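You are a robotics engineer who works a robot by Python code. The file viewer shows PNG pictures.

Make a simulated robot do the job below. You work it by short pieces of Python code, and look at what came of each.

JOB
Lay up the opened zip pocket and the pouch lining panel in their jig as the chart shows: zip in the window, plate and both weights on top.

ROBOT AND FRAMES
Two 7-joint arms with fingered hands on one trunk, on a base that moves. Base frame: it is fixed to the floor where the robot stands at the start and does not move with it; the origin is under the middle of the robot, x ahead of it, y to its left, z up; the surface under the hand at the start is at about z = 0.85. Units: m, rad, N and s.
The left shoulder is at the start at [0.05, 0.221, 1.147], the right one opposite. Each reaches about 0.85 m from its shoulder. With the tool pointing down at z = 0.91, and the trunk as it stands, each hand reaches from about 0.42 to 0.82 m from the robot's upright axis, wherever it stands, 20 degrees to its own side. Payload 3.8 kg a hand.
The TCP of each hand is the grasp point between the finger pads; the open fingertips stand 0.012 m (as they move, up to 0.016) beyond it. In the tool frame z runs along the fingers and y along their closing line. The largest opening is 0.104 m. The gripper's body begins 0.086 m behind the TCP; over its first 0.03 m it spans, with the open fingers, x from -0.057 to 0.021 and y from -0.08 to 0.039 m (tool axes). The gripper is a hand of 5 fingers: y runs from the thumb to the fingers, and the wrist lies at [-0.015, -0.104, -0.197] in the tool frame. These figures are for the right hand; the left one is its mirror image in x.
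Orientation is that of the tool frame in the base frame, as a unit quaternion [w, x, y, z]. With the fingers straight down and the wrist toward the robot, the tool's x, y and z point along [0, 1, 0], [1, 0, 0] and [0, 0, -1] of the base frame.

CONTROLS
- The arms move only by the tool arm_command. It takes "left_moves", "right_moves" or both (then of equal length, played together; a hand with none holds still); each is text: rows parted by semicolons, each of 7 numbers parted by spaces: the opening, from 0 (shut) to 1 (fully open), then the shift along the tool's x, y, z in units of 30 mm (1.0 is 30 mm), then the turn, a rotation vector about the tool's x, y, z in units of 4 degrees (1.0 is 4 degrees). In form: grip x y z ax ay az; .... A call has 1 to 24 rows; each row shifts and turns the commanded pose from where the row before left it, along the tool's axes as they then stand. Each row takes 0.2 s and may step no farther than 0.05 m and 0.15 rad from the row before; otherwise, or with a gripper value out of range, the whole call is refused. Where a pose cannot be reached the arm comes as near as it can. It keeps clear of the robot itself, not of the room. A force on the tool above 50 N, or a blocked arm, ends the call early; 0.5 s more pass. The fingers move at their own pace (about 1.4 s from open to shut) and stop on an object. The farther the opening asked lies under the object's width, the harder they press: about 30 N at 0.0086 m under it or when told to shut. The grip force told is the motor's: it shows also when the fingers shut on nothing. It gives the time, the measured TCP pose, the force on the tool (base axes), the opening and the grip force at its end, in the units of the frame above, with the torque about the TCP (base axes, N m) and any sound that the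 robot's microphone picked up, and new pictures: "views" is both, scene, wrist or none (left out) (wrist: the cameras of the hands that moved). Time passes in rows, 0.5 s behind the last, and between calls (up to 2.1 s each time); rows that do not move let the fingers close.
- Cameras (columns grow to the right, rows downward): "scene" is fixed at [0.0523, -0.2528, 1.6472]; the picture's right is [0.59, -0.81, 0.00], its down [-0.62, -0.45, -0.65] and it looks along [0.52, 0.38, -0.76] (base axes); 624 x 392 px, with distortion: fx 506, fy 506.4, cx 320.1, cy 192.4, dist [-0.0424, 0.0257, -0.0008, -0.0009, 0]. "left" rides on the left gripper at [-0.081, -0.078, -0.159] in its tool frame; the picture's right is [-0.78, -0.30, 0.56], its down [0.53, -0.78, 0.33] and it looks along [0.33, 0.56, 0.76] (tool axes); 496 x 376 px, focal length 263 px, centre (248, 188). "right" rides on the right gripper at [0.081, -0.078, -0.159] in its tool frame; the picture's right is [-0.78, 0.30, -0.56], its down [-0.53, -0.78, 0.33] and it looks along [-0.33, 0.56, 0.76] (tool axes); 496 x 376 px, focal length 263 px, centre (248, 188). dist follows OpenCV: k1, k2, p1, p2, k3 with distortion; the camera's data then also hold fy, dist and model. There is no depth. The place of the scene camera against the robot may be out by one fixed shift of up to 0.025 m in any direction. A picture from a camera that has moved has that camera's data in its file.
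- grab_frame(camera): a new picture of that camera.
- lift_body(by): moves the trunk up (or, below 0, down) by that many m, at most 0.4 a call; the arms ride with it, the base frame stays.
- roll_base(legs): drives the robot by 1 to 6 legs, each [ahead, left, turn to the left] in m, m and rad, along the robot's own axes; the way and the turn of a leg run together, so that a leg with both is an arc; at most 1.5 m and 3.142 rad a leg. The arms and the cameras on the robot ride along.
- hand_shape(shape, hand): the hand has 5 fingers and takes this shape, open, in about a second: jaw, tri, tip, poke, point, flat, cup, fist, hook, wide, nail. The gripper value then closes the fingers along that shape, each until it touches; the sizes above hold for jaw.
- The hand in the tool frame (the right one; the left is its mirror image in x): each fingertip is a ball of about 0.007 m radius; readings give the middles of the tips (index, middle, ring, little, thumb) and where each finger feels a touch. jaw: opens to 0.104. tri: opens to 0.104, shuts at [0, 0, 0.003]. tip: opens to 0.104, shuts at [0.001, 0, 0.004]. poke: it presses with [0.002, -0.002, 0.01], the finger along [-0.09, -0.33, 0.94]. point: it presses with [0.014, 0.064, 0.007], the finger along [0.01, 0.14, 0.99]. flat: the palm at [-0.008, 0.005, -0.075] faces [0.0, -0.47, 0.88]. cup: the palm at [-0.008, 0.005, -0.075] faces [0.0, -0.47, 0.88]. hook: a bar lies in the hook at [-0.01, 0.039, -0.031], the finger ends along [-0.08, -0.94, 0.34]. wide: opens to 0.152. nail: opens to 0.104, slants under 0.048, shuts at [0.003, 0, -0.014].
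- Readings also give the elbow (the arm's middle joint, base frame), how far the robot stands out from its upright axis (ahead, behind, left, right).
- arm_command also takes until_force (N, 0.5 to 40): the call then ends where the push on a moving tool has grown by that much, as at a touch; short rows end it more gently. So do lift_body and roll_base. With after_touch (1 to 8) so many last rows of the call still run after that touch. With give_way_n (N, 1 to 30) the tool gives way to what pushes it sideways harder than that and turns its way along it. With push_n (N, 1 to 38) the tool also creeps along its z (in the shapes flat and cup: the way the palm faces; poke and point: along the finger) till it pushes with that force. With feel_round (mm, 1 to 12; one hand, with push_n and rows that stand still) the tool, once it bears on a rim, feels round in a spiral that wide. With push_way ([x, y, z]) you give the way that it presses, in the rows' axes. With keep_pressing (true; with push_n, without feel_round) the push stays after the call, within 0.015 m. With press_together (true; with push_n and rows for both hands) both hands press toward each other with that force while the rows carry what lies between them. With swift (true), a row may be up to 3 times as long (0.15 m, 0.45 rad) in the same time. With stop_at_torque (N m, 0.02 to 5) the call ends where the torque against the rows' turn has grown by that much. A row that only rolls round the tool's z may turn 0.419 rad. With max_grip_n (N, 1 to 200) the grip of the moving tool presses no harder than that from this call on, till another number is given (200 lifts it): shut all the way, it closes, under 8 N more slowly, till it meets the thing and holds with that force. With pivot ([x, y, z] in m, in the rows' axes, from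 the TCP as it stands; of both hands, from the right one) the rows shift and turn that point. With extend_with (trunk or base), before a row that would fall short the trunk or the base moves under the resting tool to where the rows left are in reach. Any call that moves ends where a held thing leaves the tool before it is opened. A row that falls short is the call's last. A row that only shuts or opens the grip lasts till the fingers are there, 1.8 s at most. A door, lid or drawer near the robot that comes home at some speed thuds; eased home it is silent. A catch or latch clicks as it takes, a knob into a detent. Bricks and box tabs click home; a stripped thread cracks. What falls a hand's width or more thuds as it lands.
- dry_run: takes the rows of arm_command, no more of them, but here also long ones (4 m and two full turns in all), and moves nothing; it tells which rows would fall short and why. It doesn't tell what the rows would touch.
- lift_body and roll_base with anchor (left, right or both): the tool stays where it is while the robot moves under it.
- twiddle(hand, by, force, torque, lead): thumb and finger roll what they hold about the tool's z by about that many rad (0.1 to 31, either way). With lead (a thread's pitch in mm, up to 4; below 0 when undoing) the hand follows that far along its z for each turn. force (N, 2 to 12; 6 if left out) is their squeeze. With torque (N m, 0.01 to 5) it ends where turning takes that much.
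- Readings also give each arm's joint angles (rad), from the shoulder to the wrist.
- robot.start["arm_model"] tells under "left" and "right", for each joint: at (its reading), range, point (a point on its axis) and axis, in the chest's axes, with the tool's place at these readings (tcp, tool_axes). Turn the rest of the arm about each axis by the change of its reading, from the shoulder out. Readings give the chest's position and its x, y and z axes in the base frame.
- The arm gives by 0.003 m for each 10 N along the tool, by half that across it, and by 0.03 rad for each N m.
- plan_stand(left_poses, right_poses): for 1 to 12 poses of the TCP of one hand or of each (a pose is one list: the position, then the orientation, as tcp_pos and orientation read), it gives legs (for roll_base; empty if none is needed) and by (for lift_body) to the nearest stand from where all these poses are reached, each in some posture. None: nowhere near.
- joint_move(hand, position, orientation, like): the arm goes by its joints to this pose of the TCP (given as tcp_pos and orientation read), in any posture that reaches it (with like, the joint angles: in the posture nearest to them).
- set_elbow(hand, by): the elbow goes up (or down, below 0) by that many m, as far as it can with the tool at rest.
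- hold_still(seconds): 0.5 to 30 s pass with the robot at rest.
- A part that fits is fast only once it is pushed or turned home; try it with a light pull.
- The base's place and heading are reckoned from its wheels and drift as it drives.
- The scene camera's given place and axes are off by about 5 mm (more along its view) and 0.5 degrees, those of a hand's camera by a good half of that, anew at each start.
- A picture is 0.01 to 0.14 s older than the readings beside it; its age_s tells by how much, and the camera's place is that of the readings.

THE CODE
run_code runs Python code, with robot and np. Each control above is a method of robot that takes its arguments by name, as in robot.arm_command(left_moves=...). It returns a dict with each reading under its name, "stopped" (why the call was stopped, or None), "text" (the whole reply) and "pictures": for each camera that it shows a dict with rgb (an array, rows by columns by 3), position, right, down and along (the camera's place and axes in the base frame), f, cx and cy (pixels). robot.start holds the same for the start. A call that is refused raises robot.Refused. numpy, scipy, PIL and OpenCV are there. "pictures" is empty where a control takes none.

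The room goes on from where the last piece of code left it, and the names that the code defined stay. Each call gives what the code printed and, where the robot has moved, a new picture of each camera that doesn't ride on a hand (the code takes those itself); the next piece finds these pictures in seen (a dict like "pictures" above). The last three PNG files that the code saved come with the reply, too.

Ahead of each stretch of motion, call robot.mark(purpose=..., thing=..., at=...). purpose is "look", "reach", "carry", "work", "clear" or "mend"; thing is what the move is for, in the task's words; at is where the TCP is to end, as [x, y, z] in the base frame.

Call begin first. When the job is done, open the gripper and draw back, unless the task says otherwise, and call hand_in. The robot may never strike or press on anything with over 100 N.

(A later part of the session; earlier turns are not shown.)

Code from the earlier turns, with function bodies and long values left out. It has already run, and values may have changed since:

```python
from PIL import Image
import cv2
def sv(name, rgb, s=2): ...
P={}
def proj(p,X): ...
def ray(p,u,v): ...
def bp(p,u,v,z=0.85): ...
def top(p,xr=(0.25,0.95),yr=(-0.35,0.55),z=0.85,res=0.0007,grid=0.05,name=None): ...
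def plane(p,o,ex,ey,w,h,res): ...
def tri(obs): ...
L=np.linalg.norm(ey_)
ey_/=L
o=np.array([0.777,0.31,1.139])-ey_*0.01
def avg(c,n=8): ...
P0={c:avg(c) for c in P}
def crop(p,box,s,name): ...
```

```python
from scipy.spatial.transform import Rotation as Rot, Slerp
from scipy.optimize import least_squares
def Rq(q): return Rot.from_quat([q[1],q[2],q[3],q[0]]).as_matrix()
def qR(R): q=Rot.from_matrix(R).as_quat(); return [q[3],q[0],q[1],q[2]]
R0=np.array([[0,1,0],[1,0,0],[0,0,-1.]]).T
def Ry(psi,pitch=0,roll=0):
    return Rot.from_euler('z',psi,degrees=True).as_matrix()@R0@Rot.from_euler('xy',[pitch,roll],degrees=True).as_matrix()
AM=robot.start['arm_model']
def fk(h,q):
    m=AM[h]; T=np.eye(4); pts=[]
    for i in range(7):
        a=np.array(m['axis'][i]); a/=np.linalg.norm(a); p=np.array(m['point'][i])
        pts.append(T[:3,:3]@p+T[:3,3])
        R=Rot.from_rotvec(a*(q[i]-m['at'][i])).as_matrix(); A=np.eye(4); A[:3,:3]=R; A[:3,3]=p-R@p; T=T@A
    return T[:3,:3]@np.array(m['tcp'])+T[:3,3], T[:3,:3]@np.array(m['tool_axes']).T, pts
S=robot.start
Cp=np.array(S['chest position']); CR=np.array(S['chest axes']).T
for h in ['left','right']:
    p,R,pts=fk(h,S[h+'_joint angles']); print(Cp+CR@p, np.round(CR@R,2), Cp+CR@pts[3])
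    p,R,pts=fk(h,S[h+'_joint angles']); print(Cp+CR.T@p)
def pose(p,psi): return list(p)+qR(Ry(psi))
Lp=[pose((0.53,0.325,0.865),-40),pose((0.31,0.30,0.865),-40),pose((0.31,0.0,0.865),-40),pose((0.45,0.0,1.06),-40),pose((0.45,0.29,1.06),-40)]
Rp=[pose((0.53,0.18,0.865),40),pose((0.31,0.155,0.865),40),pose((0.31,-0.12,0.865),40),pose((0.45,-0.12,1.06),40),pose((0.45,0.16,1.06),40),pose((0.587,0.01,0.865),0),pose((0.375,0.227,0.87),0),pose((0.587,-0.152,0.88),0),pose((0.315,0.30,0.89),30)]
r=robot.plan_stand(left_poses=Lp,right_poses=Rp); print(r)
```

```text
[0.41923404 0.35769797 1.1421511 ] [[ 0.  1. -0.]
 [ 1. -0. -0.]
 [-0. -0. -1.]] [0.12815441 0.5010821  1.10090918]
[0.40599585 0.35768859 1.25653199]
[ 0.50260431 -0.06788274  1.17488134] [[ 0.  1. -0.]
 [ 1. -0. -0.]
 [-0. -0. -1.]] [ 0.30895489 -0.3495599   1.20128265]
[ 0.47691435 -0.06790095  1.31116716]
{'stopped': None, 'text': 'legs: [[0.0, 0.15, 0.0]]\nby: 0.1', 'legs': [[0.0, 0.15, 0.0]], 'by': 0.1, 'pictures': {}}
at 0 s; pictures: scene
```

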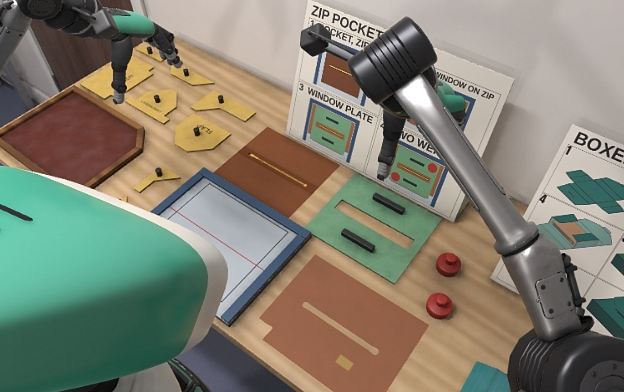

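```python
def ik(h,p,R,q0,Cp_,CR_,w=0.02):
    rg=np.array(AM[h]['range']); mid=rg.mean(1); half=(rg[:,1]-rg[:,0])/2
    pc=CR_.T@(np.array(p)-Cp_); Rc=CR_.T@R
    def res(q):
        a,B,_=fk(h,q)
        return np.r_[(a-pc)*20,Rot.from_matrix(B@Rc.T).as_rotvec()*4,w*((q-mid)/half)**5*3,w*(q-q0)]
    s=least_squares(res,np.clip(q0,rg[:,0]+1e-3,rg[:,1]-1e-3),bounds=(rg[:,0],rg[:,1]),max_nfev=30)
    a,B,pts=fk(h,s.x)
    return s.x,np.linalg.norm(a-pc),np.min(np.minimum(s.x-rg[:,0],rg[:,1]-s.x)),Cp_+CR_@pts[3]
seqL=[((0.53,0.325,0.865),-40),((0.31,0.30,0.865),-40),((0.31,0.0,0.865),-40),((0.45,0.0,1.06),-40),((0.45,0.29,1.06),-40),((0.31,0.30,0.865),-40)]
seqR=[((0.53,0.18,0.865),40),((0.31,0.155,0.865),40),((0.31,-0.12,0.865),40),((0.45,-0.12,1.06),40),((0.45,0.16,1.06),40),((0.31,0.155,0.865),40),((0.587,0.01,0.865),0),((0.375,0.227,0.87),0),((0.587,-0.152,0.88),0),((0.315,0.30,0.89),45)]
import time; t=time.time()
for b in [(0,0.15,0.1),(-0.12,0.1,0),(-0.12,0.1,0.08),(-0.08,0.12,0.08)]:
    print(b)
    for h,seq in [('left',seqL),('right',seqR)]:
        q=np.array(S[h+'_joint angles'])
        for p,psi in seq:
            q,e,m,el=ik(h,p,Ry(psi),q,Cp+np.array(b),CR)
            print('  ',h,p,psi,np.round(q,2),'err %.3f marg %.2f'%(e,m),np.round(el-np.array([b[0],b[1],0]),2))
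print(time.time()-t)
```

```text
(0, 0.15, 0.1)
   left (0.53, 0.325, 0.865) -40 [ 0.56  0.73 -0.59  1.72  0.94 -1.04 -0.18] err 0.000 marg 0.79 [0.17 0.4  1.05]
   left (0.31, 0.3, 0.865) -40 [-0.12  1.18 -0.47  2.46  0.52 -0.84  0.39] err 0.000 marg 0.05 [0.04 0.49 1.12]
   left (0.31, 0.0, 0.865) -40 [ 0.64  0.19 -1.35  1.96  0.11 -1.39  0.77] err 0.000 marg 0.55 [0.2  0.25 0.99]
   left (0.45, 0.0, 1.06) -40 [ 1.33  0.14 -1.2   1.76  0.79 -1.46  0.73] err 0.000 marg 0.54 [0.33 0.24 1.15]
   left (0.45, 0.29, 1.06) -40 [ 0.96  1.04 -0.72  2.23  1.2  -1.3   0.29] err 0.000 marg 0.29 [0.19 0.46 1.15]
   left (0.31, 0.3, 0.865) -40 [ 0.39  1.35 -1.01  2.46  0.45 -0.75  0.64] err 0.000 marg 0.05 [0.09 0.5  1.17]
   right (0.53, 0.18, 0.865) 40 [ 1.49  0.45 -1.82  1.57 -2.24  0.69 -2.38] err 0.000 marg 0.62 [ 0.32 -0.32  1.18]
   right (0.31, 0.155, 0.865) 40 [ 1.29  0.72 -1.89  2.32 -2.84  1.1  -1.91] err 0.000 marg 0.02 [ 0.26 -0.39  1.14]
   right (0.31, -0.12, 0.865) 40 [ 0.31  1.78 -0.99  2.36 -2.45  0.24 -2.65] err 0.000 marg 0.16 [ 0.06 -0.51  1.29]
   right (0.45, -0.12, 1.06) 40 [-0.1   1.8   0.19  2.22 -1.57  0.76 -3.  ] err 0.010 marg 0.00 [ 0.1  -0.5   1.31]
   right (0.45, 0.16, 1.06) 40 [-0.94  2.53  1.11  2.1  -1.84  0.77 -2.2 ] err 0.000 marg 0.04 [ 0.28 -0.37  1.36]
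   right (0.31, 0.155, 0.865) 40 [-1.15  2.57  0.68  2.38 -2.86  0.72 -1.38] err 0.035 marg 0.00 [ 0.3  -0.36  1.3 ]
   right (0.587, 0.01, 0.865) 0 [-1.15  2.57  0.68  1.71 -2.38  0.59 -1.41] err 0.025 marg 0.00 [ 0.3  -0.36  1.3 ]
   right (0.375, 0.227, 0.87) 0 [-1.15  2.57  0.85  2.29 -2.53  0.86 -1.04] err 0.096 marg 0.00 [ 0.3  -0.36  1.3 ]
   right (0.587, -0.152, 0.88) 0 [-1.04  2.38  0.47  1.61 -2.24  0.36 -1.7 ] err 0.000 marg 0.11 [ 0.27 -0.41  1.31]
   right (0.315, 0.3, 0.89) 45 [-1.15  2.57  0.89  2.34 -2.7   0.54 -1.53] err 0.115 marg 0.00 [ 0.3  -0.36  1.3 ]
(-0.12, 0.1, 0)
   left (0.53, 0.325, 0.865) -40 [ 1.01  0.56 -0.56  1.22  1.08 -1.24 -0.46] err 0.000 marg 0.77 [0.26 0.36 1.  ]
   left (0.31, 0.3, 0.865) -40 [ 0.31  1.1  -0.32  2.24  1.1  -1.11  0.05] err 0.000 marg 0.27 [0.1  0.48 1.01]
   left (0.31, 0.0, 0.865) -40 [ 0.92  0.27 -1.1   1.93  0.52 -1.43  0.58] err 0.000 marg 0.58 [0.26 0.27 0.95]
   left (0.45, 0.0, 1.06) -40 [ 1.57  0.13 -1.04  1.35  1.05 -1.43  0.38] err 0.000 marg 0.53 [0.34 0.23 1.12]
   left (0.45, 0.29, 1.06) -40 [ 1.43  0.87 -0.88  1.65  1.42 -1.41 -0.01] err 0.000 marg 0.60 [0.25 0.43 1.11]
   left (0.31, 0.3, 0.865) -40 [ 1.01  1.38 -1.12  2.24  1.2  -0.83  0.2 ] err 0.000 marg 0.27 [0.12 0.5  1.1 ]
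   right (0.53, 0.18, 0.865) 40 [ 1.6   0.1  -1.66  0.94 -1.73  0.79 -2.93] err 0.000 marg 0.07 [ 0.34 -0.22  1.11]
   right (0.31, 0.155, 0.865) 40 [ 1.66  0.53 -1.78  2.04 -2.28  0.99 -2.09] err 0.000 marg 0.47 [ 0.32 -0.34  1.13]
   right (0.31, -0.12, 0.865) 40 [ 1.65  1.45 -1.79  2.22 -1.84  0.71 -2.99] err 0.000 marg 0.01 [ 0.12 -0.51  1.14]
   right (0.45, -0.12, 1.06) 40 [ 1.87  1.06 -1.46  1.75 -1.57  1.15 -3.  ] err 0.012 marg 0.00 [ 0.22 -0.46  1.18]
   right (0.45, 0.16, 1.06) 40 [ 1.95  0.36 -1.56  1.45 -1.63  1.1  -2.69] err 0.000 marg 0.32 [ 0.33 -0.3   1.21]
   right (0.31, 0.155, 0.865) 40 [ 1.67  0.53 -1.79  2.04 -2.28  0.98 -2.09] err 0.000 marg 0.47 [ 0.32 -0.34  1.13]
   right (0.587, 0.01, 0.865) 0 [ 1.66  0.33 -1.76  1.02 -2.02  0.91 -2.23] err 0.000 marg 0.73 [ 0.34 -0.29  1.13]
   right (0.375, 0.227, 0.87) 0 [ 1.77  0.03 -1.86  1.57 -2.18  1.31 -1.44] err 0.000 marg 0.43 [ 0.34 -0.2   1.16]
   right (0.587, -0.152, 0.88) 0 [ 1.7   0.67 -1.77  1.11 -1.85  0.81 -2.53] err 0.000 marg 0.48 [ 0.3  -0.38  1.14]
   right (0.315, 0.3, 0.89) 45 [ 1.75  0.05 -1.78  1.63 -2.09  0.95 -2.12] err 0.000 marg 0.45 [ 0.34 -0.21  1.15]
(-0.12, 0.1, 0.08)
   left (0.53, 0.325, 0.865) -40 [ 0.91  0.49 -0.54  1.1   1.05 -1.1  -0.57] err 0.000 marg 0.90 [0.25 0.35 1.06]
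   left (0.31, 0.3, 0.865) -40 [ 0.17  0.97 -0.35  2.13  0.94 -1.   -0.06] err 0.000 marg 0.39 [0.08 0.46 1.06]
   left (0.31, 0.0, 0.865) -40 [ 0.71  0.25 -1.07  1.83  0.35 -1.28  0.48] err 0.000 marg 0.65 [0.22 0.27 0.99]
   left (0.45, 0.0, 1.06) -40 [ 1.33  0.12 -0.98  1.41  0.84 -1.39  0.33] err 0.000 marg 0.52 [0.33 0.23 1.13]
   left (0.45, 0.29, 1.06) -40 [ 1.1   0.81 -0.66  1.71  1.23 -1.38 -0.07] err 0.000 marg 0.63 [0.24 0.42 1.12]
   left (0.31, 0.3, 0.865) -40 [ 0.53  1.23 -0.81  2.13  1.01 -0.78  0.13] err 0.000 marg 0.39 [0.11 0.49 1.13]
   right (0.53, 0.18, 0.865) 40 [ 1.5   0.02 -1.78  0.78 -1.66  0.63 -3.  ] err 0.000 marg 0.00 [ 0.34 -0.2   1.16]
   right (0.31, 0.155, 0.865) 40 [ 1.52  0.49 -1.87  1.93 -2.48  0.89 -2.03] err 0.000 marg 0.38 [ 0.32 -0.33  1.17]
   right (0.31, -0.12, 0.865) 40 [ 1.63  1.34 -2.01  2.11 -2.05  0.51 -2.87] err 0.000 marg 0.13 [ 0.14 -0.5   1.21]
   right (0.45, -0.12, 1.06) 40 [ 2.02  1.08 -1.86  1.8  -1.57  0.87 -3.  ] err 0.010 marg 0.00 [ 0.21 -0.46  1.27]
   right (0.45, 0.16, 1.06) 40 [ 1.93  0.37 -1.76  1.51 -1.68  0.9  -2.6 ] err 0.000 marg 0.40 [ 0.33 -0.3   1.28]
   right (0.31, 0.155, 0.865) 40 [ 1.51  0.49 -1.86  1.93 -2.48  0.9  -2.04] err 0.000 marg 0.38 [ 0.31 -0.33  1.17]
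   right (0.587, 0.01, 0.865) 0 [ 1.52  0.25 -1.78  0.87 -2.08  0.78 -2.21] err 0.000 marg 0.66 [ 0.33 -0.27  1.17]
   right (0.375, 0.227, 0.87) 0 [ 1.61 -0.01 -1.93  1.46 -2.33  1.24 -1.4 ] err 0.000 marg 0.39 [ 0.34 -0.19  1.19]
   right (0.587, -0.152, 0.88) 0 [ 1.56  0.6  -1.8   0.99 -1.89  0.67 -2.51] err 0.000 marg 0.50 [ 0.3  -0.36  1.18]
   right (0.315, 0.3, 0.89) 45 [ 1.59  0.02 -1.85  1.55 -2.27  0.88 -2.08] err 0.000 marg 0.42 [ 0.34 -0.2   1.18]
(-0.08, 0.12, 0.08)
   left (0.53, 0.325, 0.865) -40 [ 0.79  0.58 -0.56  1.36  1.02 -1.1  -0.41] err 0.000 marg 0.91 [0.22 0.37 1.04]
   left (0.31, 0.3, 0.865) -40 [ 0.04  1.   -0.32  2.27  0.84 -0.99  0.05] err 0.000 marg 0.25 [0.06 0.46 1.06]
   left (0.31, 0.0, 0.865) -40 [ 0.74  0.25 -1.2   1.9   0.3  -1.32  0.62] err 0.000 marg 0.62 [0.22 0.27 0.99]
   left (0.45, 0.0, 1.06) -40 [ 1.35  0.14 -1.06  1.54  0.85 -1.41  0.48] err 0.000 marg 0.54 [0.33 0.24 1.14]
   left (0.45, 0.29, 1.06) -40 [ 1.04  0.86 -0.65  1.9   1.22 -1.39  0.05] err 0.000 marg 0.62 [0.22 0.43 1.12]
   left (0.31, 0.3, 0.865) -40 [ 0.47  1.28 -0.84  2.27  0.85 -0.77  0.3 ] err 0.000 marg 0.25 [0.1  0.5  1.14]
   right (0.53, 0.18, 0.865) 40 [ 1.54  0.21 -1.82  1.14 -1.88  0.63 -2.72] err 0.000 marg 0.28 [ 0.34 -0.25  1.17]
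   right (0.31, 0.155, 0.865) 40 [ 1.43  0.6  -1.83  2.1  -2.58  0.98 -2.01] err 0.000 marg 0.28 [ 0.3  -0.36  1.15]
   right (0.31, -0.12, 0.865) 40 [ 1.41  1.51 -1.82  2.22 -2.07  0.51 -2.95] err 0.000 marg 0.05 [ 0.09 -0.51  1.21]
   right (0.45, -0.12, 1.06) 40 [ 2.12  1.21 -1.95  1.95 -1.57  0.88 -3.  ] err 0.010 marg 0.00 [ 0.17 -0.48  1.27]
   right (0.45, 0.16, 1.06) 40 [ 1.97  0.49 -1.79  1.73 -1.74  0.9  -2.49] err 0.000 marg 0.52 [ 0.31 -0.33  1.29]
   right (0.31, 0.155, 0.865) 40 [ 1.47  0.59 -1.87  2.1  -2.58  0.97 -1.98] err 0.000 marg 0.28 [ 0.3  -0.36  1.16]
   right (0.587, 0.01, 0.865) 0 [ 1.54  0.44 -1.81  1.2  -2.21  0.83 -2.04] err 0.000 marg 0.65 [ 0.32 -0.32  1.17]
   right (0.375, 0.227, 0.87) 0 [ 1.65  0.06 -1.97  1.67 -2.36  1.3  -1.27] err 0.000 marg 0.46 [ 0.34 -0.21  1.2 ]
   right (0.587, -0.152, 0.88) 0 [ 1.6   0.77 -1.85  1.25 -2.01  0.67 -2.37] err 0.000 marg 0.64 [ 0.28 -0.4   1.19]
   right (0.315, 0.3, 0.89) 45 [ 1.6   0.09 -1.88  1.74 -2.36  0.95 -1.95] err 0.000 marg 0.49 [ 0.34 -0.22  1.19]
12.786969184875488
at 0 s; pictures: none, as the robot has not moved
```

```python
seqL=[((0.545,0.325,0.865),-25),((0.335,0.30,0.865),-25),((0.32,0.01,0.865),-25),((0.44,0.01,1.03),-25),((0.48,0.295,1.03),-25),((0.33,0.295,0.865),-25)]
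seqR=[((0.545,0.18,0.865),25),((0.335,0.155,0.865),25),((0.32,-0.13,0.865),25),((0.44,-0.13,1.03),25),((0.48,0.16,1.03),25),((0.33,0.16,0.865),25),((0.587,0.01,0.865),0),((0.375,0.227,0.87),0),((0.587,-0.152,0.88),0),((0.435,0.155,0.89),10),((0.503,-0.178,0.88),0),((0.315,0.30,0.89),30)]
for b in [(-0.12,0.1,0),(-0.10,0.10,0),(-0.13,0.08,0)]:
    print(b)
    for h,seq in [('left',seqL),('right',seqR)]:
        q=np.array(S[h+'_joint angles'])
        for p,psi in seq:
            q,e,m,el=ik(h,p,Ry(psi),q,Cp+np.array(b),CR)
            if b==(-0.12,0.1,0): print('  ',h,p,psi,np.round(q,2),'err %.3f marg %.2f'%(e,m),np.round(el-np.array([b[0],b[1],0]),2))
    r=robot.plan_stand(left_poses=[pose(np.array(p)-b,s) for p,s in seqL],right_poses=[pose(np.array(p)-b,s) for p,s in seqR]); print(r['text'])
top(P0['left'],xr=(0.26,0.70),yr=(0.05,0.40),res=0.0004,name='a.png');
top(P0['right'],xr=(0.32,0.70),yr=(-0.22,0.2),res=0.0004,name='b.png');
```

```text
(-0.12, 0.1, 0)
   left (0.545, 0.325, 0.865) -25 [ 1.01  0.55 -0.59  1.26  0.9  -1.19 -0.13] err 0.000 marg 0.82 [0.26 0.36 1.  ]
   left (0.335, 0.3, 0.865) -25 [ 0.45  1.07 -0.47  2.22  0.89 -1.16  0.39] err 0.000 marg 0.29 [0.12 0.47 1.01]
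   left (0.32, 0.01, 0.865) -25 [ 1.02  0.28 -1.2   1.93  0.45 -1.51  0.91] err 0.000 marg 0.49 [0.28 0.28 0.97]
   left (0.44, 0.01, 1.03) -25 [ 1.47  0.14 -1.04  1.48  0.82 -1.53  0.67] err 0.000 marg 0.47 [0.34 0.24 1.09]
   left (0.48, 0.295, 1.03) -25 [ 1.29  0.76 -0.75  1.63  1.12 -1.45  0.2 ] err 0.000 marg 0.56 [0.27 0.41 1.07]
   left (0.33, 0.295, 0.865) -25 [ 0.81  1.25 -0.9   2.24  0.93 -1.    0.56] err 0.000 marg 0.27 [0.14 0.49 1.07]
   right (0.545, 0.18, 0.865) 25 [ 1.6   0.04 -1.66  0.89 -1.94  0.85 -2.57] err 0.000 marg 0.43 [ 0.34 -0.2   1.11]
   right (0.335, 0.155, 0.865) 25 [ 1.7   0.45 -1.81  1.97 -2.32  1.11 -1.82] err 0.000 marg 0.54 [ 0.33 -0.32  1.14]
   right (0.32, -0.13, 0.865) 25 [ 1.6   1.44 -1.74  2.26 -2.1   0.79 -2.57] err 0.000 marg 0.25 [ 0.12 -0.51  1.14]
   right (0.44, -0.13, 1.03) 25 [ 1.88  1.12 -1.55  1.8  -1.63  1.1  -2.86] err 0.000 marg 0.14 [ 0.2  -0.47  1.17]
   right (0.48, 0.16, 1.03) 25 [ 1.94  0.28 -1.65  1.37 -1.77  1.1  -2.4 ] err 0.000 marg 0.60 [ 0.33 -0.27  1.21]
   right (0.33, 0.16, 0.865) 25 [ 1.74  0.42 -1.85  1.98 -2.31  1.1  -1.78] err 0.000 marg 0.54 [ 0.33 -0.31  1.15]
   right (0.587, 0.01, 0.865) 0 [ 1.66  0.33 -1.77  1.02 -2.01  0.9  -2.22] err 0.000 marg 0.73 [ 0.34 -0.29  1.13]
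   right (0.375, 0.227, 0.87) 0 [ 1.77  0.03 -1.86  1.57 -2.18  1.31 -1.44] err 0.000 marg 0.43 [ 0.34 -0.2   1.16]
   right (0.587, -0.152, 0.88) 0 [ 1.7   0.67 -1.77  1.11 -1.85  0.81 -2.53] err 0.000 marg 0.48 [ 0.3  -0.38  1.14]
   right (0.435, 0.155, 0.89) 10 [ 1.78  0.29 -1.81  1.6  -2.16  1.12 -1.8 ] err 0.000 marg 0.70 [ 0.34 -0.28  1.16]
   right (0.503, -0.178, 0.88) 0 [ 1.72  0.99 -1.78  1.58 -2.03  0.86 -2.34] err 0.000 marg 0.67 [ 0.24 -0.45  1.14]
   right (0.315, 0.3, 0.89) 30 [ 1.75 -0.01 -1.77  1.63 -2.18  1.13 -1.82] err 0.000 marg 0.39 [ 0.34 -0.19  1.15]
legs: [[0.075, 0.075, 0.0]]
by: 0.0
(-0.1, 0.1, 0)
legs: [[0.075, 0.075, 0.0]]
by: 0.1
(-0.13, 0.08, 0)
legs: [[0.075, 0.0, 0.0]]
by: 0.0
at 0 s; pictures: scene, a.png, b.png
```

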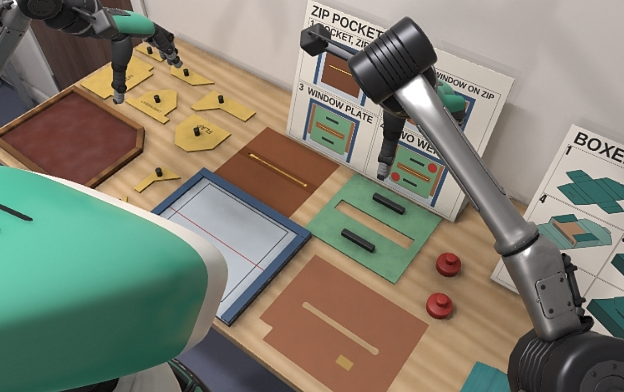

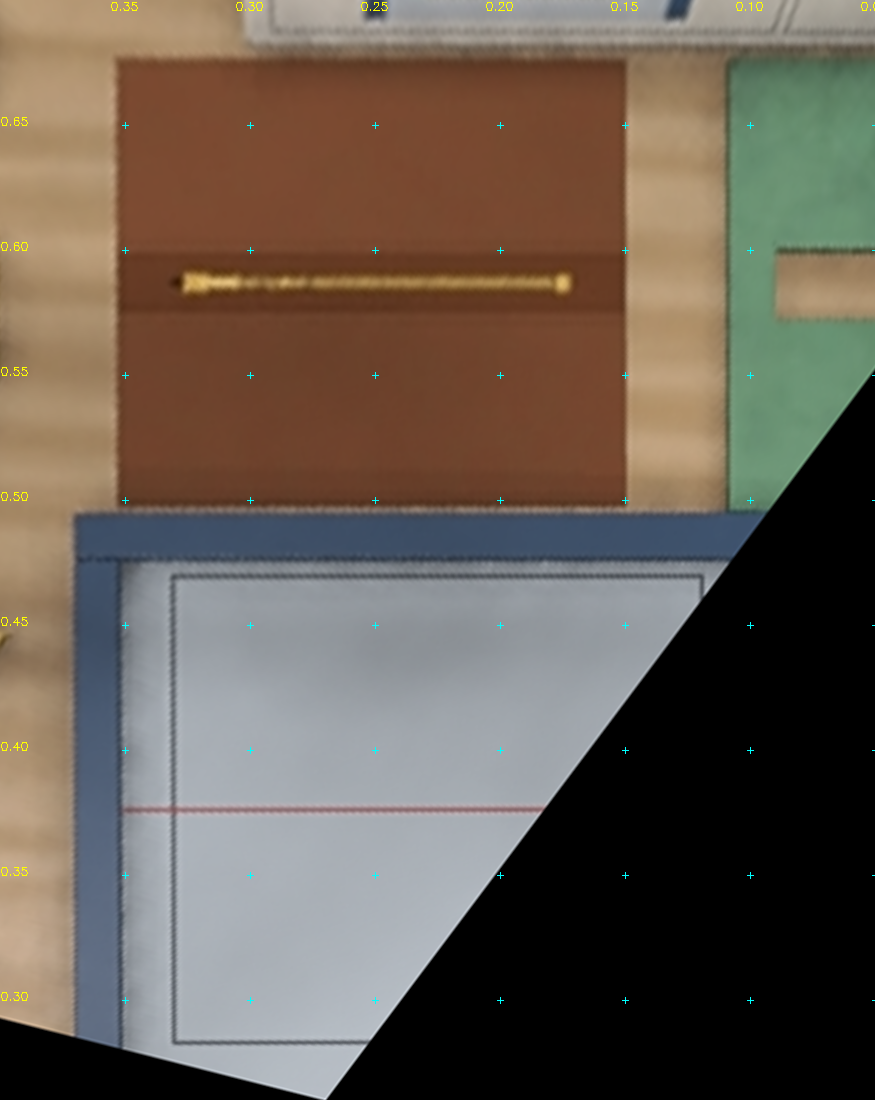

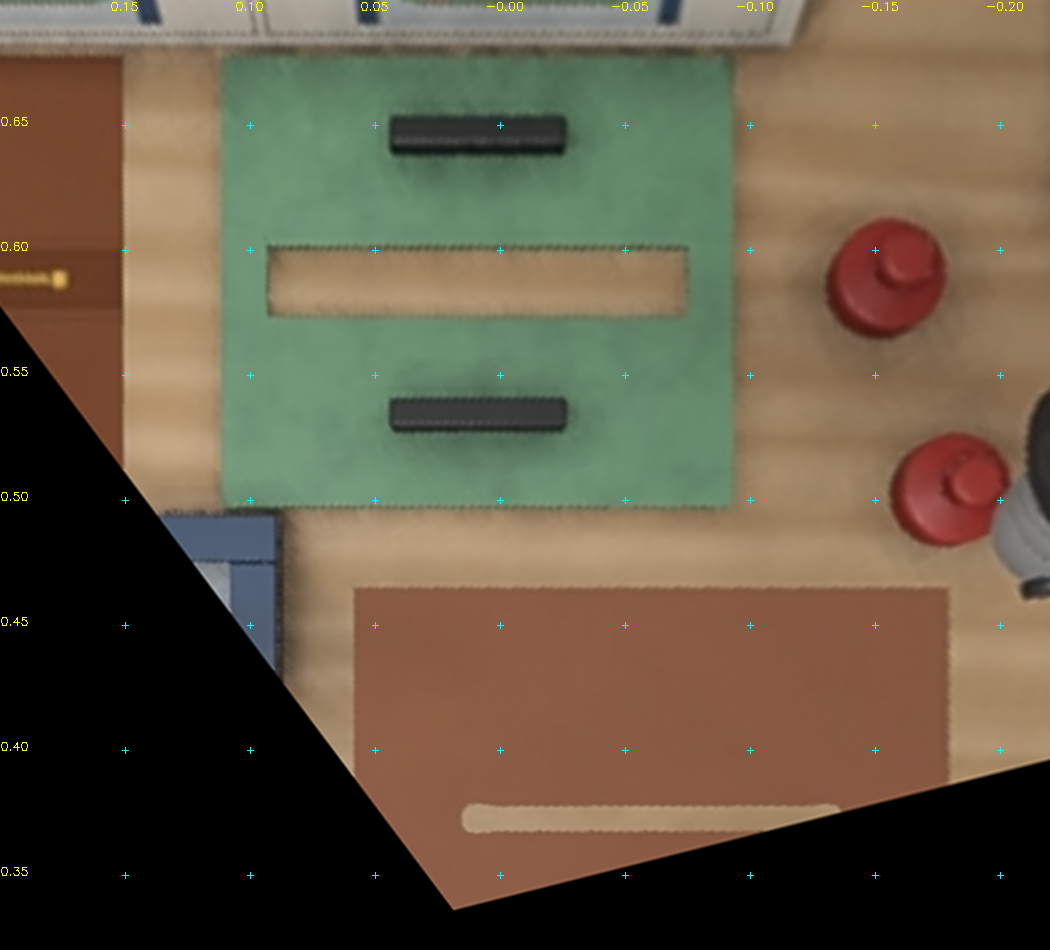

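```python
t=time.time()
for b in [(-0.12,0.1,0),(-0.08,0.10,0),(-0.055,0.08,0)]:
    print(b)
    for h,seq in [('left',seqL),('right',seqR)]:
        for p,s in seq:
            r=robot.plan_stand(**{h+'_poses':[pose(np.array(p)-b,s)]})
            if r['legs'] or r['by']: print('  ',h,p,s,r['legs'],r['by'])
print(time.time()-t)
```

```text
(-0.12, 0.1, 0)
   left (0.545, 0.325, 0.865) -25 [] -0.1
   left (0.44, 0.01, 1.03) -25 [[0.0, -0.075, 0.0]] 0.0
   right (0.545, 0.18, 0.865) 25 [[0.075, 0.075, 0.0]] 0.0
   right (0.48, 0.16, 1.03) 25 [[0.0, 0.075, 0.0]] 0.0
   right (0.587, 0.01, 0.865) 0 [[0.075, 0.0, 0.0]] 0.0
   right (0.587, -0.152, 0.88) 0 [[0.075, 0.0, 0.0]] 0.0
(-0.08, 0.1, 0)
   left (0.44, 0.01, 1.03) -25 [] 0.1
   right (0.545, 0.18, 0.865) 25 [[0.075, 0.0, 0.0]] 0.0
   right (0.587, 0.01, 0.865) 0 [] -0.1
   right (0.587, -0.152, 0.88) 0 [] -0.1
(-0.055, 0.08, 0)
   right (0.545, 0.18, 0.865) 25 [] -0.1
   right (0.587, 0.01, 0.865) 0 [] -0.1
25.018797397613525
at 0 s; pictures: scene
```

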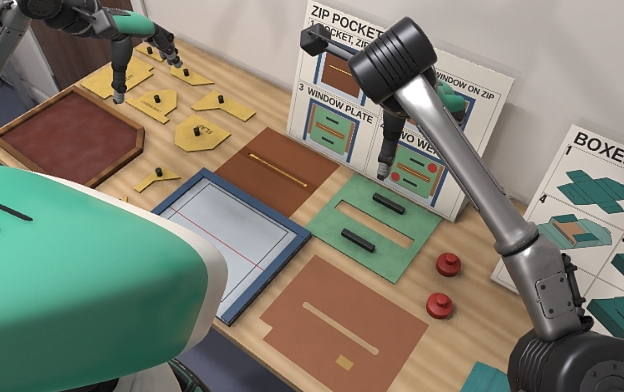

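```python
def rows_from(p,R,way):
    out=[]; p=np.array(p,float); R=np.array(R)
    for g,p1,R1 in way:
        d=R.T@(np.array(p1)-p)/0.03; w=Rot.from_matrix(R.T@R1).as_rotvec()/np.radians(4)
        out.append(' '.join(f'{v:.4f}' for v in [g,*d,*w])); p=np.array(p1,float); R=R1
    return '; '.join(out)
def cur(h,r): return np.array(r[h+'_tcp_pos']),Rq(r[h+'_orientation'])
for b in [(-0.10,0.10,0),(-0.07,0.10,0)]:
    print(b)
    l=rows_from(*cur('left',S),[(0.4,np.array(p)-b,Ry(s)) for p,s in seqL])
    rr=rows_from(*cur('right',S),[(0.4,np.array(p)-b,Ry(s)) for p,s in seqR[:6]])
    print(robot.dry_run(left_moves=l,right_moves=rr)['text'])
    rr=rows_from(*cur('right',S),[(0.4,np.array(p)-b,Ry(s)) for p,s in seqR[5:]])
    print(robot.dry_run(right_moves=rr)['text'])
```

```text
(-0.1, 0.1, 0)
every row is in reach
left fingertips at the last pose, as now bent (base frame): [[0.48, 0.164, 0.863], [0.488, 0.179, 0.862], [0.496, 0.194, 0.866], [0.5, 0.209, 0.885], [0.377, 0.219, 0.864]]
right fingertips at the last pose, as now bent (base frame): [[0.48, 0.09, 0.863], [0.488, 0.075, 0.862], [0.495, 0.06, 0.866], [0.5, 0.045, 0.885], [0.377, 0.035, 0.864]]
every row is in reach
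right fingertips at the last pose, as now bent (base frame): [[0.462, 0.234, 0.888], [0.472, 0.22, 0.887], [0.48, 0.205, 0.891], [0.486, 0.191, 0.91], [0.364, 0.171, 0.889]]
(-0.07, 0.1, 0)
every row is in reach
left fingertips at the last pose, as now bent (base frame): [[0.45, 0.164, 0.863], [0.458, 0.179, 0.862], [0.466, 0.194, 0.866], [0.47, 0.209, 0.885], [0.347, 0.219, 0.864]]
right fingertips at the last pose, as now bent (base frame): [[0.45, 0.09, 0.863], [0.458, 0.075, 0.862], [0.465, 0.06, 0.866], [0.47, 0.045, 0.885], [0.347, 0.035, 0.864]]
every row is in reach
right fingertips at the last pose, as now bent (base frame): [[0.432, 0.234, 0.888], [0.442, 0.22, 0.887], [0.45, 0.205, 0.891], [0.456, 0.191, 0.91], [0.334, 0.171, 0.889]]
at 0 s; pictures: scene
```

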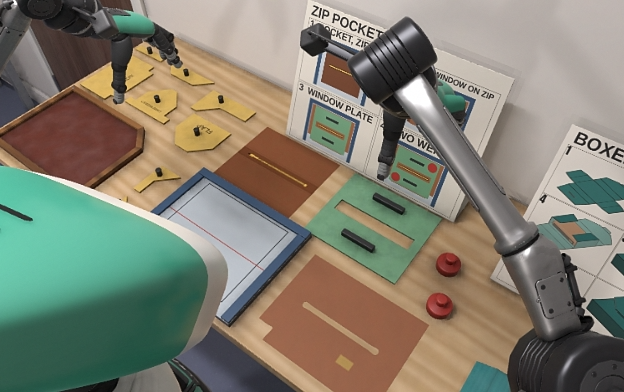

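```python
robot.mark(purpose='reach',thing='zip pocket',at=[0.334,0.457,1.141])
r=robot.roll_base(legs=[[-0.085,0.10,0]]); print(r['text'])
P1={c:avg(c,6) for c in P}
for c in P1: print(c,P1[c]['position'])
top(P1['scene'],name='a.png',xr=(0.22,0.75)); top(P1['left'],name='b.png',xr=(0.22,0.75)); top(P1['right'],name='c.png',xr=(0.22,0.75))
last=r
```

```text
clock: 2.2
left_tcp_pos: [0.3354, 0.4564, 1.1416]
left_orientation: [-0.001, 0.707, 0.708, 0.0]
left_force: [-0.1, 0.0, 0.1]
left_ft_torque: [0.02, 0.01, 0.0]
left_gripper_width: 0.1041
left_grasp_force: 0.0
left_shape: jaw
left_fingertips: [[-0.0055, 0.0584, 0.0031], [0.0106, 0.0585, 0.0045], [0.0281, 0.0597, -0.0007], [0.043, 0.0578, -0.0187], [-0.0001, -0.0588, 0.002]]
left_joint angles: [0.838, 1.267, 0.075, 2.105, 1.368, -1.831, 0.504]
left_elbow: [0.0412, 0.6004, 1.1007]
right_tcp_pos: [0.4198, 0.0298, 1.1742]
right_orientation: [0.0, 0.707, 0.708, 0.001]
right_force: [-0.6, 0.3, -0.3]
right_ft_torque: [0.02, 0.0, 0.03]
right_gripper_width: 0.1036
right_grasp_force: 0.0
right_shape: jaw
right_fingertips: [[0.006, 0.0575, 0.0037], [-0.0111, 0.059, 0.0036], [-0.0285, 0.0585, -0.0005], [-0.0426, 0.0567, -0.0193], [-0.0006, -0.059, 0.002]]
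right_joint angles: [1.864, 0.545, -1.075, 1.785, -1.948, 1.861, -2.063]
right_elbow: [0.2248, -0.2509, 1.2014]
trunk travel left (down, up): [-0.225, 0.231]
robot x, y, heading: [-0.0855, 0.1002, 0.002]
stands out: [0.579, 0.383, 0.575, 0.425]
chest position: [-0.0718, 0.0978, 1.1525]
chest axes: [[0.9899, 0.0001, -0.1415], [0.0, 1.0, 0.0005], [0.1415, -0.0005, 0.9899]]
scene [ 0.0523 -0.2528  1.6472]
left [0.2578 0.3736 1.3014]
right [0.3401 0.1107 1.3308]
at 2 s; pictures: scene, a.png, b.png, c.png
```

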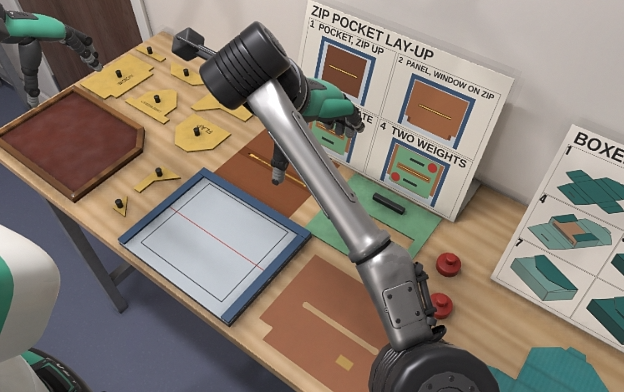

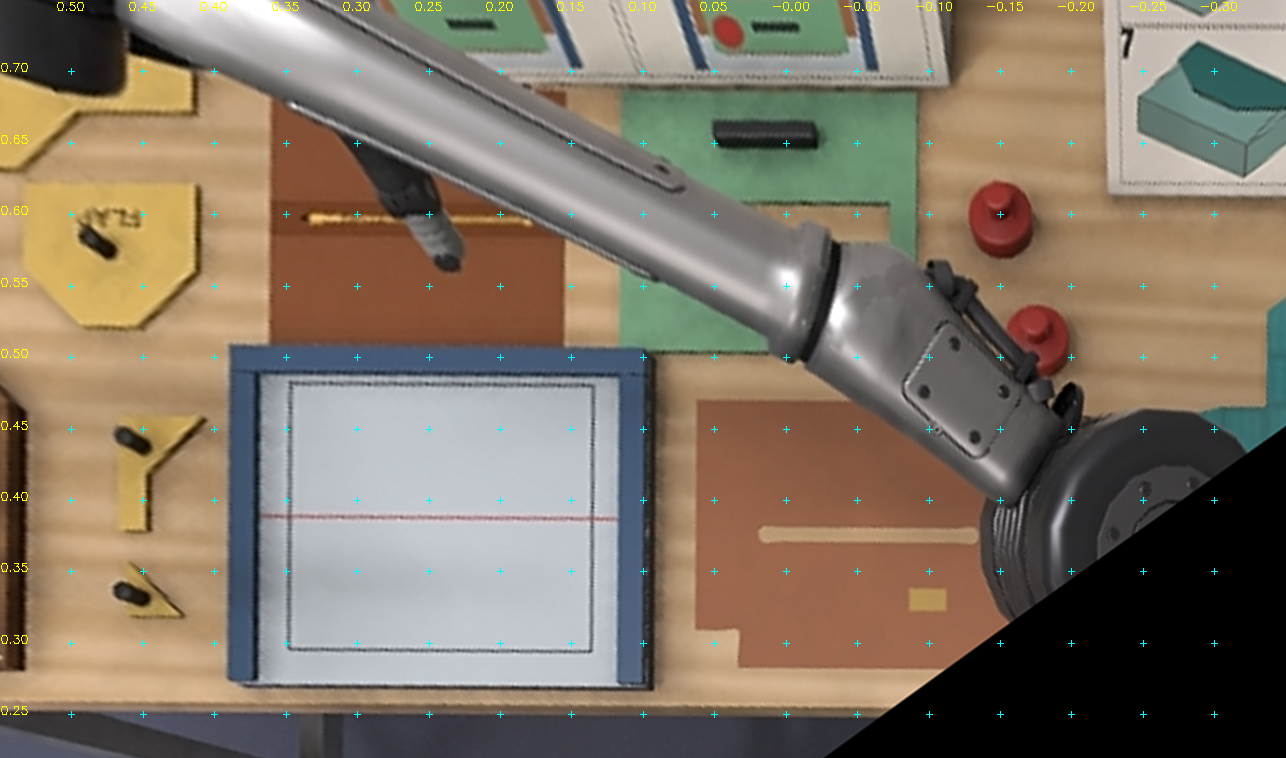

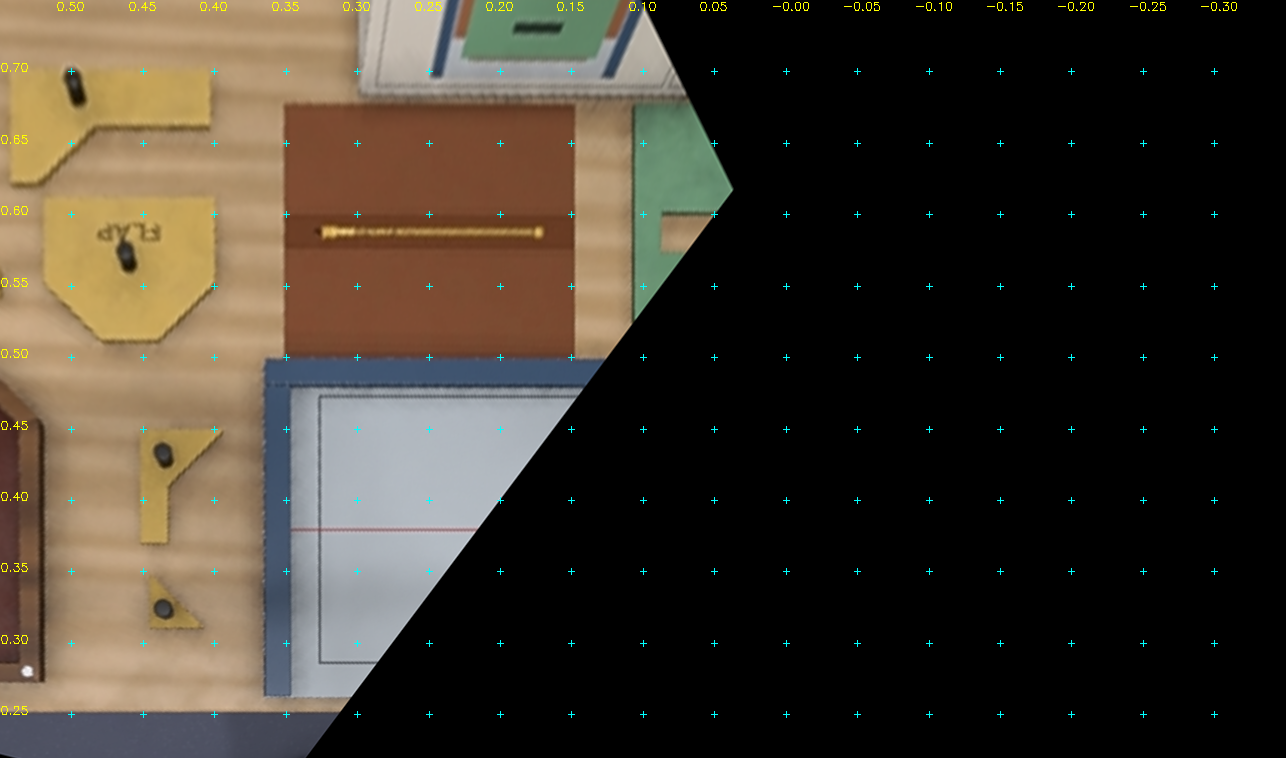

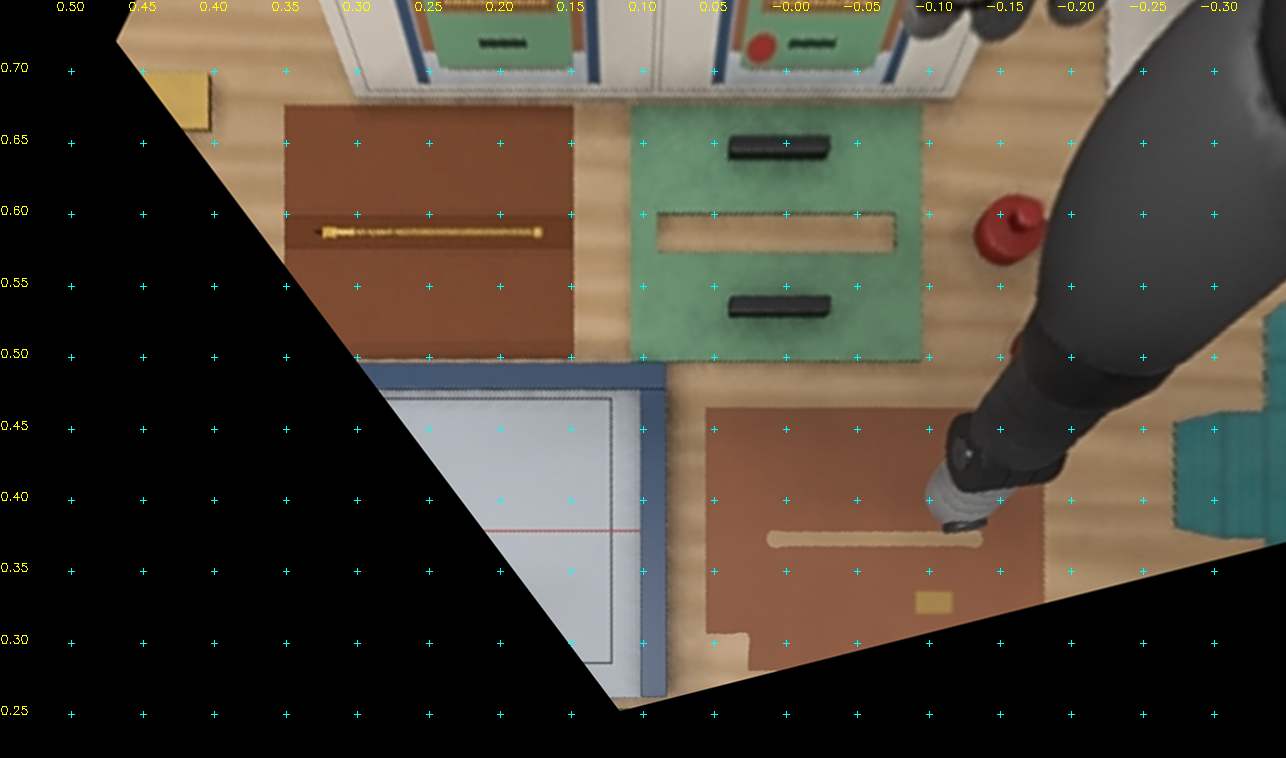

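```python
from scipy.ndimage import map_coordinates, gaussian_filter1d
def samp(p,W):
    uv,_=proj(p,W); img=p['rgb'].astype(float)
    ok=(uv[...,0]>1)&(uv[...,1]>1)&(uv[...,0]<img.shape[1]-2)&(uv[...,1]<img.shape[0]-2)
    return np.stack([map_coordinates(img[...,k],[uv[...,1],uv[...,0]],order=1,mode='nearest') for k in range(3)],-1),ok
def edge(p,z,ax,pos,span,hw=0.005,kind='edge'):
    t=np.arange(-hw-0.002,hw+0.002,0.0001)+pos; s=np.linspace(span[0],span[1],40)
    T,S_=np.meshgrid(t,s)
    W=np.stack([T,S_,np.full_like(T,z)],-1) if ax=='x' else np.stack([S_,T,np.full_like(T,z)],-1)
    v,ok=samp(p,W)
    if ok.mean()<0.95: return None
    pr=v.mean(0)
    if kind=='edge': g=np.linalg.norm(gaussian_filter1d(pr,7,axis=0,order=1,mode='nearest'),axis=1)
    elif kind=='dark': g=-gaussian_filter1d(pr[:,1],6,mode='nearest')
    elif kind=='bright': g=gaussian_filter1d(pr[:,1],12,mode='nearest')
    i=np.argmax(g[20:-20])+20
    return t[i]
# line observations: (name, cam key, axis, approx pos at z=.85, span, kind)
CAM={'L0':P0['left'],'R0':P0['right'],'S0':P0['scene'],'L1':P1['left'],'R1':P1['right'],'S1':P1['scene']}
obs=[]
def ob(n,c,ax,pos,spans,kind='edge',hw=0.003):
    for sp in spans:
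        e=edge(CAM[c],0.85,ax,pos,sp,hw,kind)
        if e is None: print('out',n,c,sp); continue
        X=np.array([e,np.mean(sp),0.85]) if ax=='x' else np.array([np.mean(sp),e,0.85])
        obs.append((n,c,ax,proj(CAM[c],X)[0]))
for c,l,r_,f in [('L0',.353,.150,.6765),('L1',.351,.148,.677),('R1',.351,.148,.676),('S0',.360,.155,.6865)]:
    ob('pk_l',c,'y',l,[(.61,.64),(.64,.67)]); ob('pk_r',c,'y',r_,[(.52,.56),(.62,.66)]); ob('pk_f',c,'x',f,[(.31,.345)])
ob('pk_r','R0','y',.151,[(.53,.57),(.62,.66)])
ob('pk_n','L0','x',.498,[(.17,.2),(.3,.34)],hw=0.001)
for c,x in [('L0',.587),('L1',.5875),('R1',.5875),('S0',.5965)]: ob('zip',c,'x',x,[(.19,.22),(.25,.29)],'bright')
for c,l,r_,f in [('R0',.058,-.179,.465),('R1',.056,-.181,.4645),('S0',.0625,-.178,.469)]:
    ob('pn_l',c,'y',l,[(.42,.455)]+([(.32,.36)] if c!='R0' else [])); ob('pn_f',c,'x',f,[(0,.04),(-.1,-.06)])
    ob('pn_r',c,'y',r_,[(.40,.455)] if c!='R1' else [(.34,.37)])
ob('pn_n','S0','x',.283,[(-.02,.02),(-.1,-.06)])
for c,l,r_,f,n,rd,ys in [('L0',.3305,None,.4697,.283,.3763,[(.27,.31)]),('L1',.3262,None,.4726,.2862,.3795,[(.295,.32)]),('R1',None,.122,.4712,.2857,.3787,[(.125,.138)]),('S1',.3475,.135,.481,.295,.388,[(.15,.2),(.28,.33)])]:
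    if l: ob('o_l',c,'y',l,[(.31,.36),(.40,.45)],'dark')
    if r_: ob('o_r',c,'y',r_,[(.31,.36),(.40,.45)],'dark')
    ob('o_f',c,'x',f,ys,'dark'); ob('o_n',c,'x',n,ys,'dark'); ob('red',c,'x',rd,ys,'dark')
ob('o_r','L0','y',.119,[(.463,.467)],'dark'); ob('o_f','L0','x',.4697,[(.14,.18)],'dark')
ob('f_lo','L0','y',.370,[(.32,.36),(.42,.46)]); ob('f_lo','S1','y',.389,[(.32,.36),(.42,.46)])
ob('f_fo','L0','x',.495,[(.115,.14),(.357,.367)],hw=0.002); ob('f_fo','L1','x',.4995,[(.355,.362)]); ob('f_fo','R1','x',.4965,[(.115,.14)]); ob('f_fo','S1','x',.508,[(.125,.15),(.366,.385)])
ob('f_ri','R1','y',.102,[(.3,.35),(.4,.45)]); ob('f_ri','S1','y',.1175,[(.3,.35),(.4,.45)]); ob('f_ri','R0','y',.108,[(.46,.472)])
ob('f_li','L0','y',.3515,[(.3,.35),(.4,.45)]); ob('f_li','L1','y',.3465,[(.3,.35),(.4,.45)])
names=sorted({o[0] for o in obs}); lvl=lambda n: 0 if n[:2] in('pk','pn','zi') else (1 if n[0] in 'or' else 2)
def corr(p,dp,dw):
    q=dict(p); Rc=np.stack([p['right'],p['down'],p['along']],1); q['position']=p['position']+Rc@dp
    Rn=Rc@Rot.from_rotvec(dw).as_matrix(); q['right'],q['down'],q['along']=Rn.T; return q
def camc(c,x):
    k={'L':0,'R':6,'S':12}[c[0]]; q=corr(CAM[c],x[k:k+3],x[k+3:k+6])
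    if c in('L0','R0'):
        Rz=Rot.from_euler('z',x[20]).as_matrix(); q['position']=Rz@q['position']+[x[18],x[19],0]
        for a in('right','down','along'): q[a]=Rz@q[a]
    return q
def resid(x):
    cs={c:camc(c,x) for c in CAM}; out=[]
    for n,c,ax,uv in obs:
        X=bp(cs[c],*uv,z=x[21+lvl(n)]); th=x[24+(0 if n[:2] in('pk','zi') else 1 if n[:2]=='pn' else 2)]
        v=X[0]+th*(X[1]-0.2) if ax=='x' else X[1]-th*(X[0]-0.45)
        out.append((v-x[27+names.index(n)])/0.0003)
    return np.r_[out,x[0:3]/0.003,x[3:6]/0.005,x[6:9]/0.003,x[9:12]/0.005,x[12:15]/0.012,x[15:18]/0.009,x[18:21]/0.004,(x[21]-0.851)/0.003]
x0=np.zeros(27+len(names)); x0[21:24]=[.851,.86,.865]
sol=least_squares(resid,x0,loss='soft_l1'); xb=sol.x
print(np.round(xb[:21],4)); print('z',xb[21:24],'yaw',xb[24:27]); print({n:round(v,4) for n,v in zip(names,xb[27:])}); print(np.round(sol.fun[:len(obs)],1))
```

```text
out o_r L0 (0.463, 0.467)
out f_ri R0 (0.46, 0.472)
[-0.0007 -0.0015  0.0016 -0.0009  0.0035 -0.0006  0.      0.0013 -0.0022
  0.0015  0.0041  0.0005  0.0044  0.009   0.0073  0.0012 -0.003  -0.0069
  0.0003 -0.0008 -0.0017]
z [0.85077081 0.86214279 0.86688593] yaw [0.00031268 0.00031128 0.00017449]
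{'f_fo': np.float64(0.4912), 'f_li': np.float64(0.3462), 'f_lo': np.float64(0.3645), 'f_ri': np.float64(0.1014), 'o_f': np.float64(0.468), 'o_l': np.float64(0.3268), 'o_n': np.float64(0.2868), 'o_r': np.float64(0.1211), 'pk_f': np.float64(0.6775), 'pk_l': np.float64(0.3504), 'pk_n': np.float64(0.499), 'pk_r': np.float64(0.1473), 'pn_f': np.float64(0.4648), 'pn_l': np.float64(0.0553), 'pn_n': np.float64(0.2799), 'pn_r': np.float64(-0.1828), 'red': np.float64(0.3773), 'zip': np.float64(0.5881)}
[-0.2 -0.4 -0.6 -0.4  0.3  0.4  0.3  0.   0.3 -0.1 -0.4 -0.4 -0.1  0.2
 -0.1  0.4  0.3 -1.2 -0.5 -0.1  2.1  1.5 -0.5  0.5  0.1  0.2  0.   0.
  0.1 -0.3 -0.1 -0.1  1.8  0.8 -0.1  0.5 -0.7 -0.8 -0.1 -0.3 -0.   0.2
  0.1  0.  -0.1 -0.5  0.  -0.  -0.  -0.   0.1 -0.5 -0.2  0.1  0.4  0.4
 -0.1  0.2 -0.5 -0.1 -0.1  0.2  0.  -0.6  0.   0.1  0.5 -0.1 -0.1  0.1
  0.2  0.1 -0.1 -0.2  0.1 -0.1 -0.3  0.3 -0.9  0.3 -0.   0.1  0.2  0.1
 -0.2 -0.6  0.3  0.4 -1.5 -1.   0.9  1.8]
at 2 s; pictures: none, as the robot has not moved
```

```python
from scipy.interpolate import CubicSpline, PchipInterpolator
def cc(p,c):
    k={'left':0,'right':6,'scene':12}[c]; return corr(p,xb[k:k+3],xb[k+3:k+6])
def shot(c,n=4): return cc(avg(c,n),c)
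def ease(n):
    t=np.arange(1,n+1)/n; return 0.35*t+0.65*(0.5-0.5*np.cos(np.pi*t))
def bez(ctrl,s):
    pts=np.array(ctrl,float)
    tt=np.linspace(0,1,300); from math import comb
    n=len(pts)-1; B=sum(comb(n,i)*(tt**i*(1-tt)**(n-i))[:,None]*pts[i] for i in range(n+1))
    L=np.r_[0,np.cumsum(np.linalg.norm(np.diff(B,axis=0),axis=1))]; 
    if L[-1]<1e-9: return np.repeat(pts[:1],len(s),0)
    return np.stack([np.interp(s*L[-1],L,B[:,k]) for k in range(3)],1)
def path(ctrl,Ra,Rb,ga,gb,n,rend=0.85,gend=0.8,gstart=0.0,rstart=0.0):
    s=ease(n); ps=bez(ctrl,s); sl=Slerp([0,1],Rot.from_matrix([Ra,Rb]))
    return [(ga+(gb-ga)*np.clip((si-gstart)/(gend-gstart),0,1),pi,sl(np.clip((si-rstart)/(rend-rstart),0,1)).as_matrix()) for si,pi in zip(s,ps)]
CMD={}
def sync(r,hs=('left','right')):
    for h in hs: CMD[h]=cur(h,r)
def brief(r):
    print('stopped:',r['stopped'],'t',r['clock'])
    for h in ('left','right'):
        R=Rq(r[h+'_orientation']); 
        print(h,np.round(r[h+'_tcp_pos'],4),'yaw %.1f'%np.degrees(np.arctan2(R[1,1],R[0,1])),'z',np.round(R[:,2],3),'F',r[h+'_force'],'T',r[h+'_ft_torque'],'w',r[h+'_gripper_width'],'gf',r[h+'_grasp_force'])
        print('   tips',r[h+'_fingertips'],'q',r[h+'_joint angles'])
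    known={'stopped','text','clock','pictures','trunk travel left (down, up)','robot x, y, heading','stands out','chest position','chest axes'}
    for k in r:
        if k not in known and not any(k.endswith(e) for e in ('_tcp_pos','_orientation','_force','_ft_torque','_gripper_width','_shape','_fingertips','_joint angles','_elbow')): print('  ',k,r[k])
def go(left=None,right=None,dry=False,**kw):
    global last
    a={}
    if left is not None: a['left_moves']=rows_from(*CMD['left'],left)
    if right is not None: a['right_moves']=rows_from(*CMD['right'],right)
    if dry: t=robot.dry_run(**a)['text']; print(t.split('\n')[0] if 'every row' in t else t); return 'every row' in t
    r=robot.arm_command(**a,**kw); last=r
    for h,w in (('left',left),('right',right)):
        if w is not None:
            CMD[h]=(np.array(w[-1][1]),w[-1][2]) if not r['stopped'] and not kw.get('push_n') else cur(h,r)
    brief(r); return r
sync(last)
PS=32; uL=Ry(-PS)[:,1]; uR=Ry(PS)[:,1]
thL=np.array([0.511,0.338,0]); thR=np.array([0.511,0.1597,0])
aL=thL+0.025*uL; aR=thR+0.025*uR; aL[2]=aR[2]=0.892
pl,Rl=CMD['left']; pr,Rr=CMD['right']
wl=path([pl,aL+[-0.03,0.02,0.13],aL],Rl,Ry(-PS),1,0.35,12)
wr=path([pr,aR+[-0.02,-0.02,0.13],aR],Rr,Ry(PS),1,0.35,12)
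print(aL,aR)
if go(wl,wr,dry=True):
    robot.mark(purpose='reach',thing='zip pocket',at=list(aL))
    go(wl,wr)
    PL=shot('left'); PR=shot('right'); sv('a.png',PL['rgb'],2.5); sv('b.png',PR['rgb'],2.5)
```

```text
[0.5322012  0.32475202 0.892     ] [0.5322012  0.17294798 0.892     ]
every row is in reach
stopped: None t 5.6
left [0.5322 0.3245 0.8948] yaw -32.1 z [-0.001 -0.003 -1.   ] F [-0.7, -0.7, 0.1] T [0.02, -0.02, 0.0] w 0.0353 gf 0.0
   tips [[-0.0062, 0.0249, 0.0036], [0.0114, 0.0257, 0.0051], [0.0272, 0.0253, -0.0002], [0.0429, 0.0284, -0.0126], [-0.0001, -0.0261, 0.0041]] q [0.942, 0.703, -0.583, 1.51, 1.044, -1.257, -0.147]
right [0.5315 0.1741 0.8918] yaw 31.9 z [-0.002 -0.003 -1.   ] F [0.0, 0.1, -0.5] T [-0.02, -0.01, 0.0] w 0.0358 gf 0.0
   tips [[0.0064, 0.0256, 0.0048], [-0.0108, 0.0256, 0.0036], [-0.0268, 0.0261, 0.0001], [-0.0433, 0.0282, -0.0116], [-0.0005, -0.0264, 0.0034]] q [1.491, 0.218, -1.422, 1.248, -2.122, 1.026, -2.601]
   left joints allow a turn about the tool's z of [1.222, -1.745]
   right joints allow a turn about the tool's z of [1.396, -0.175]
at 6 s; pictures: scene, a.png, b.png
```

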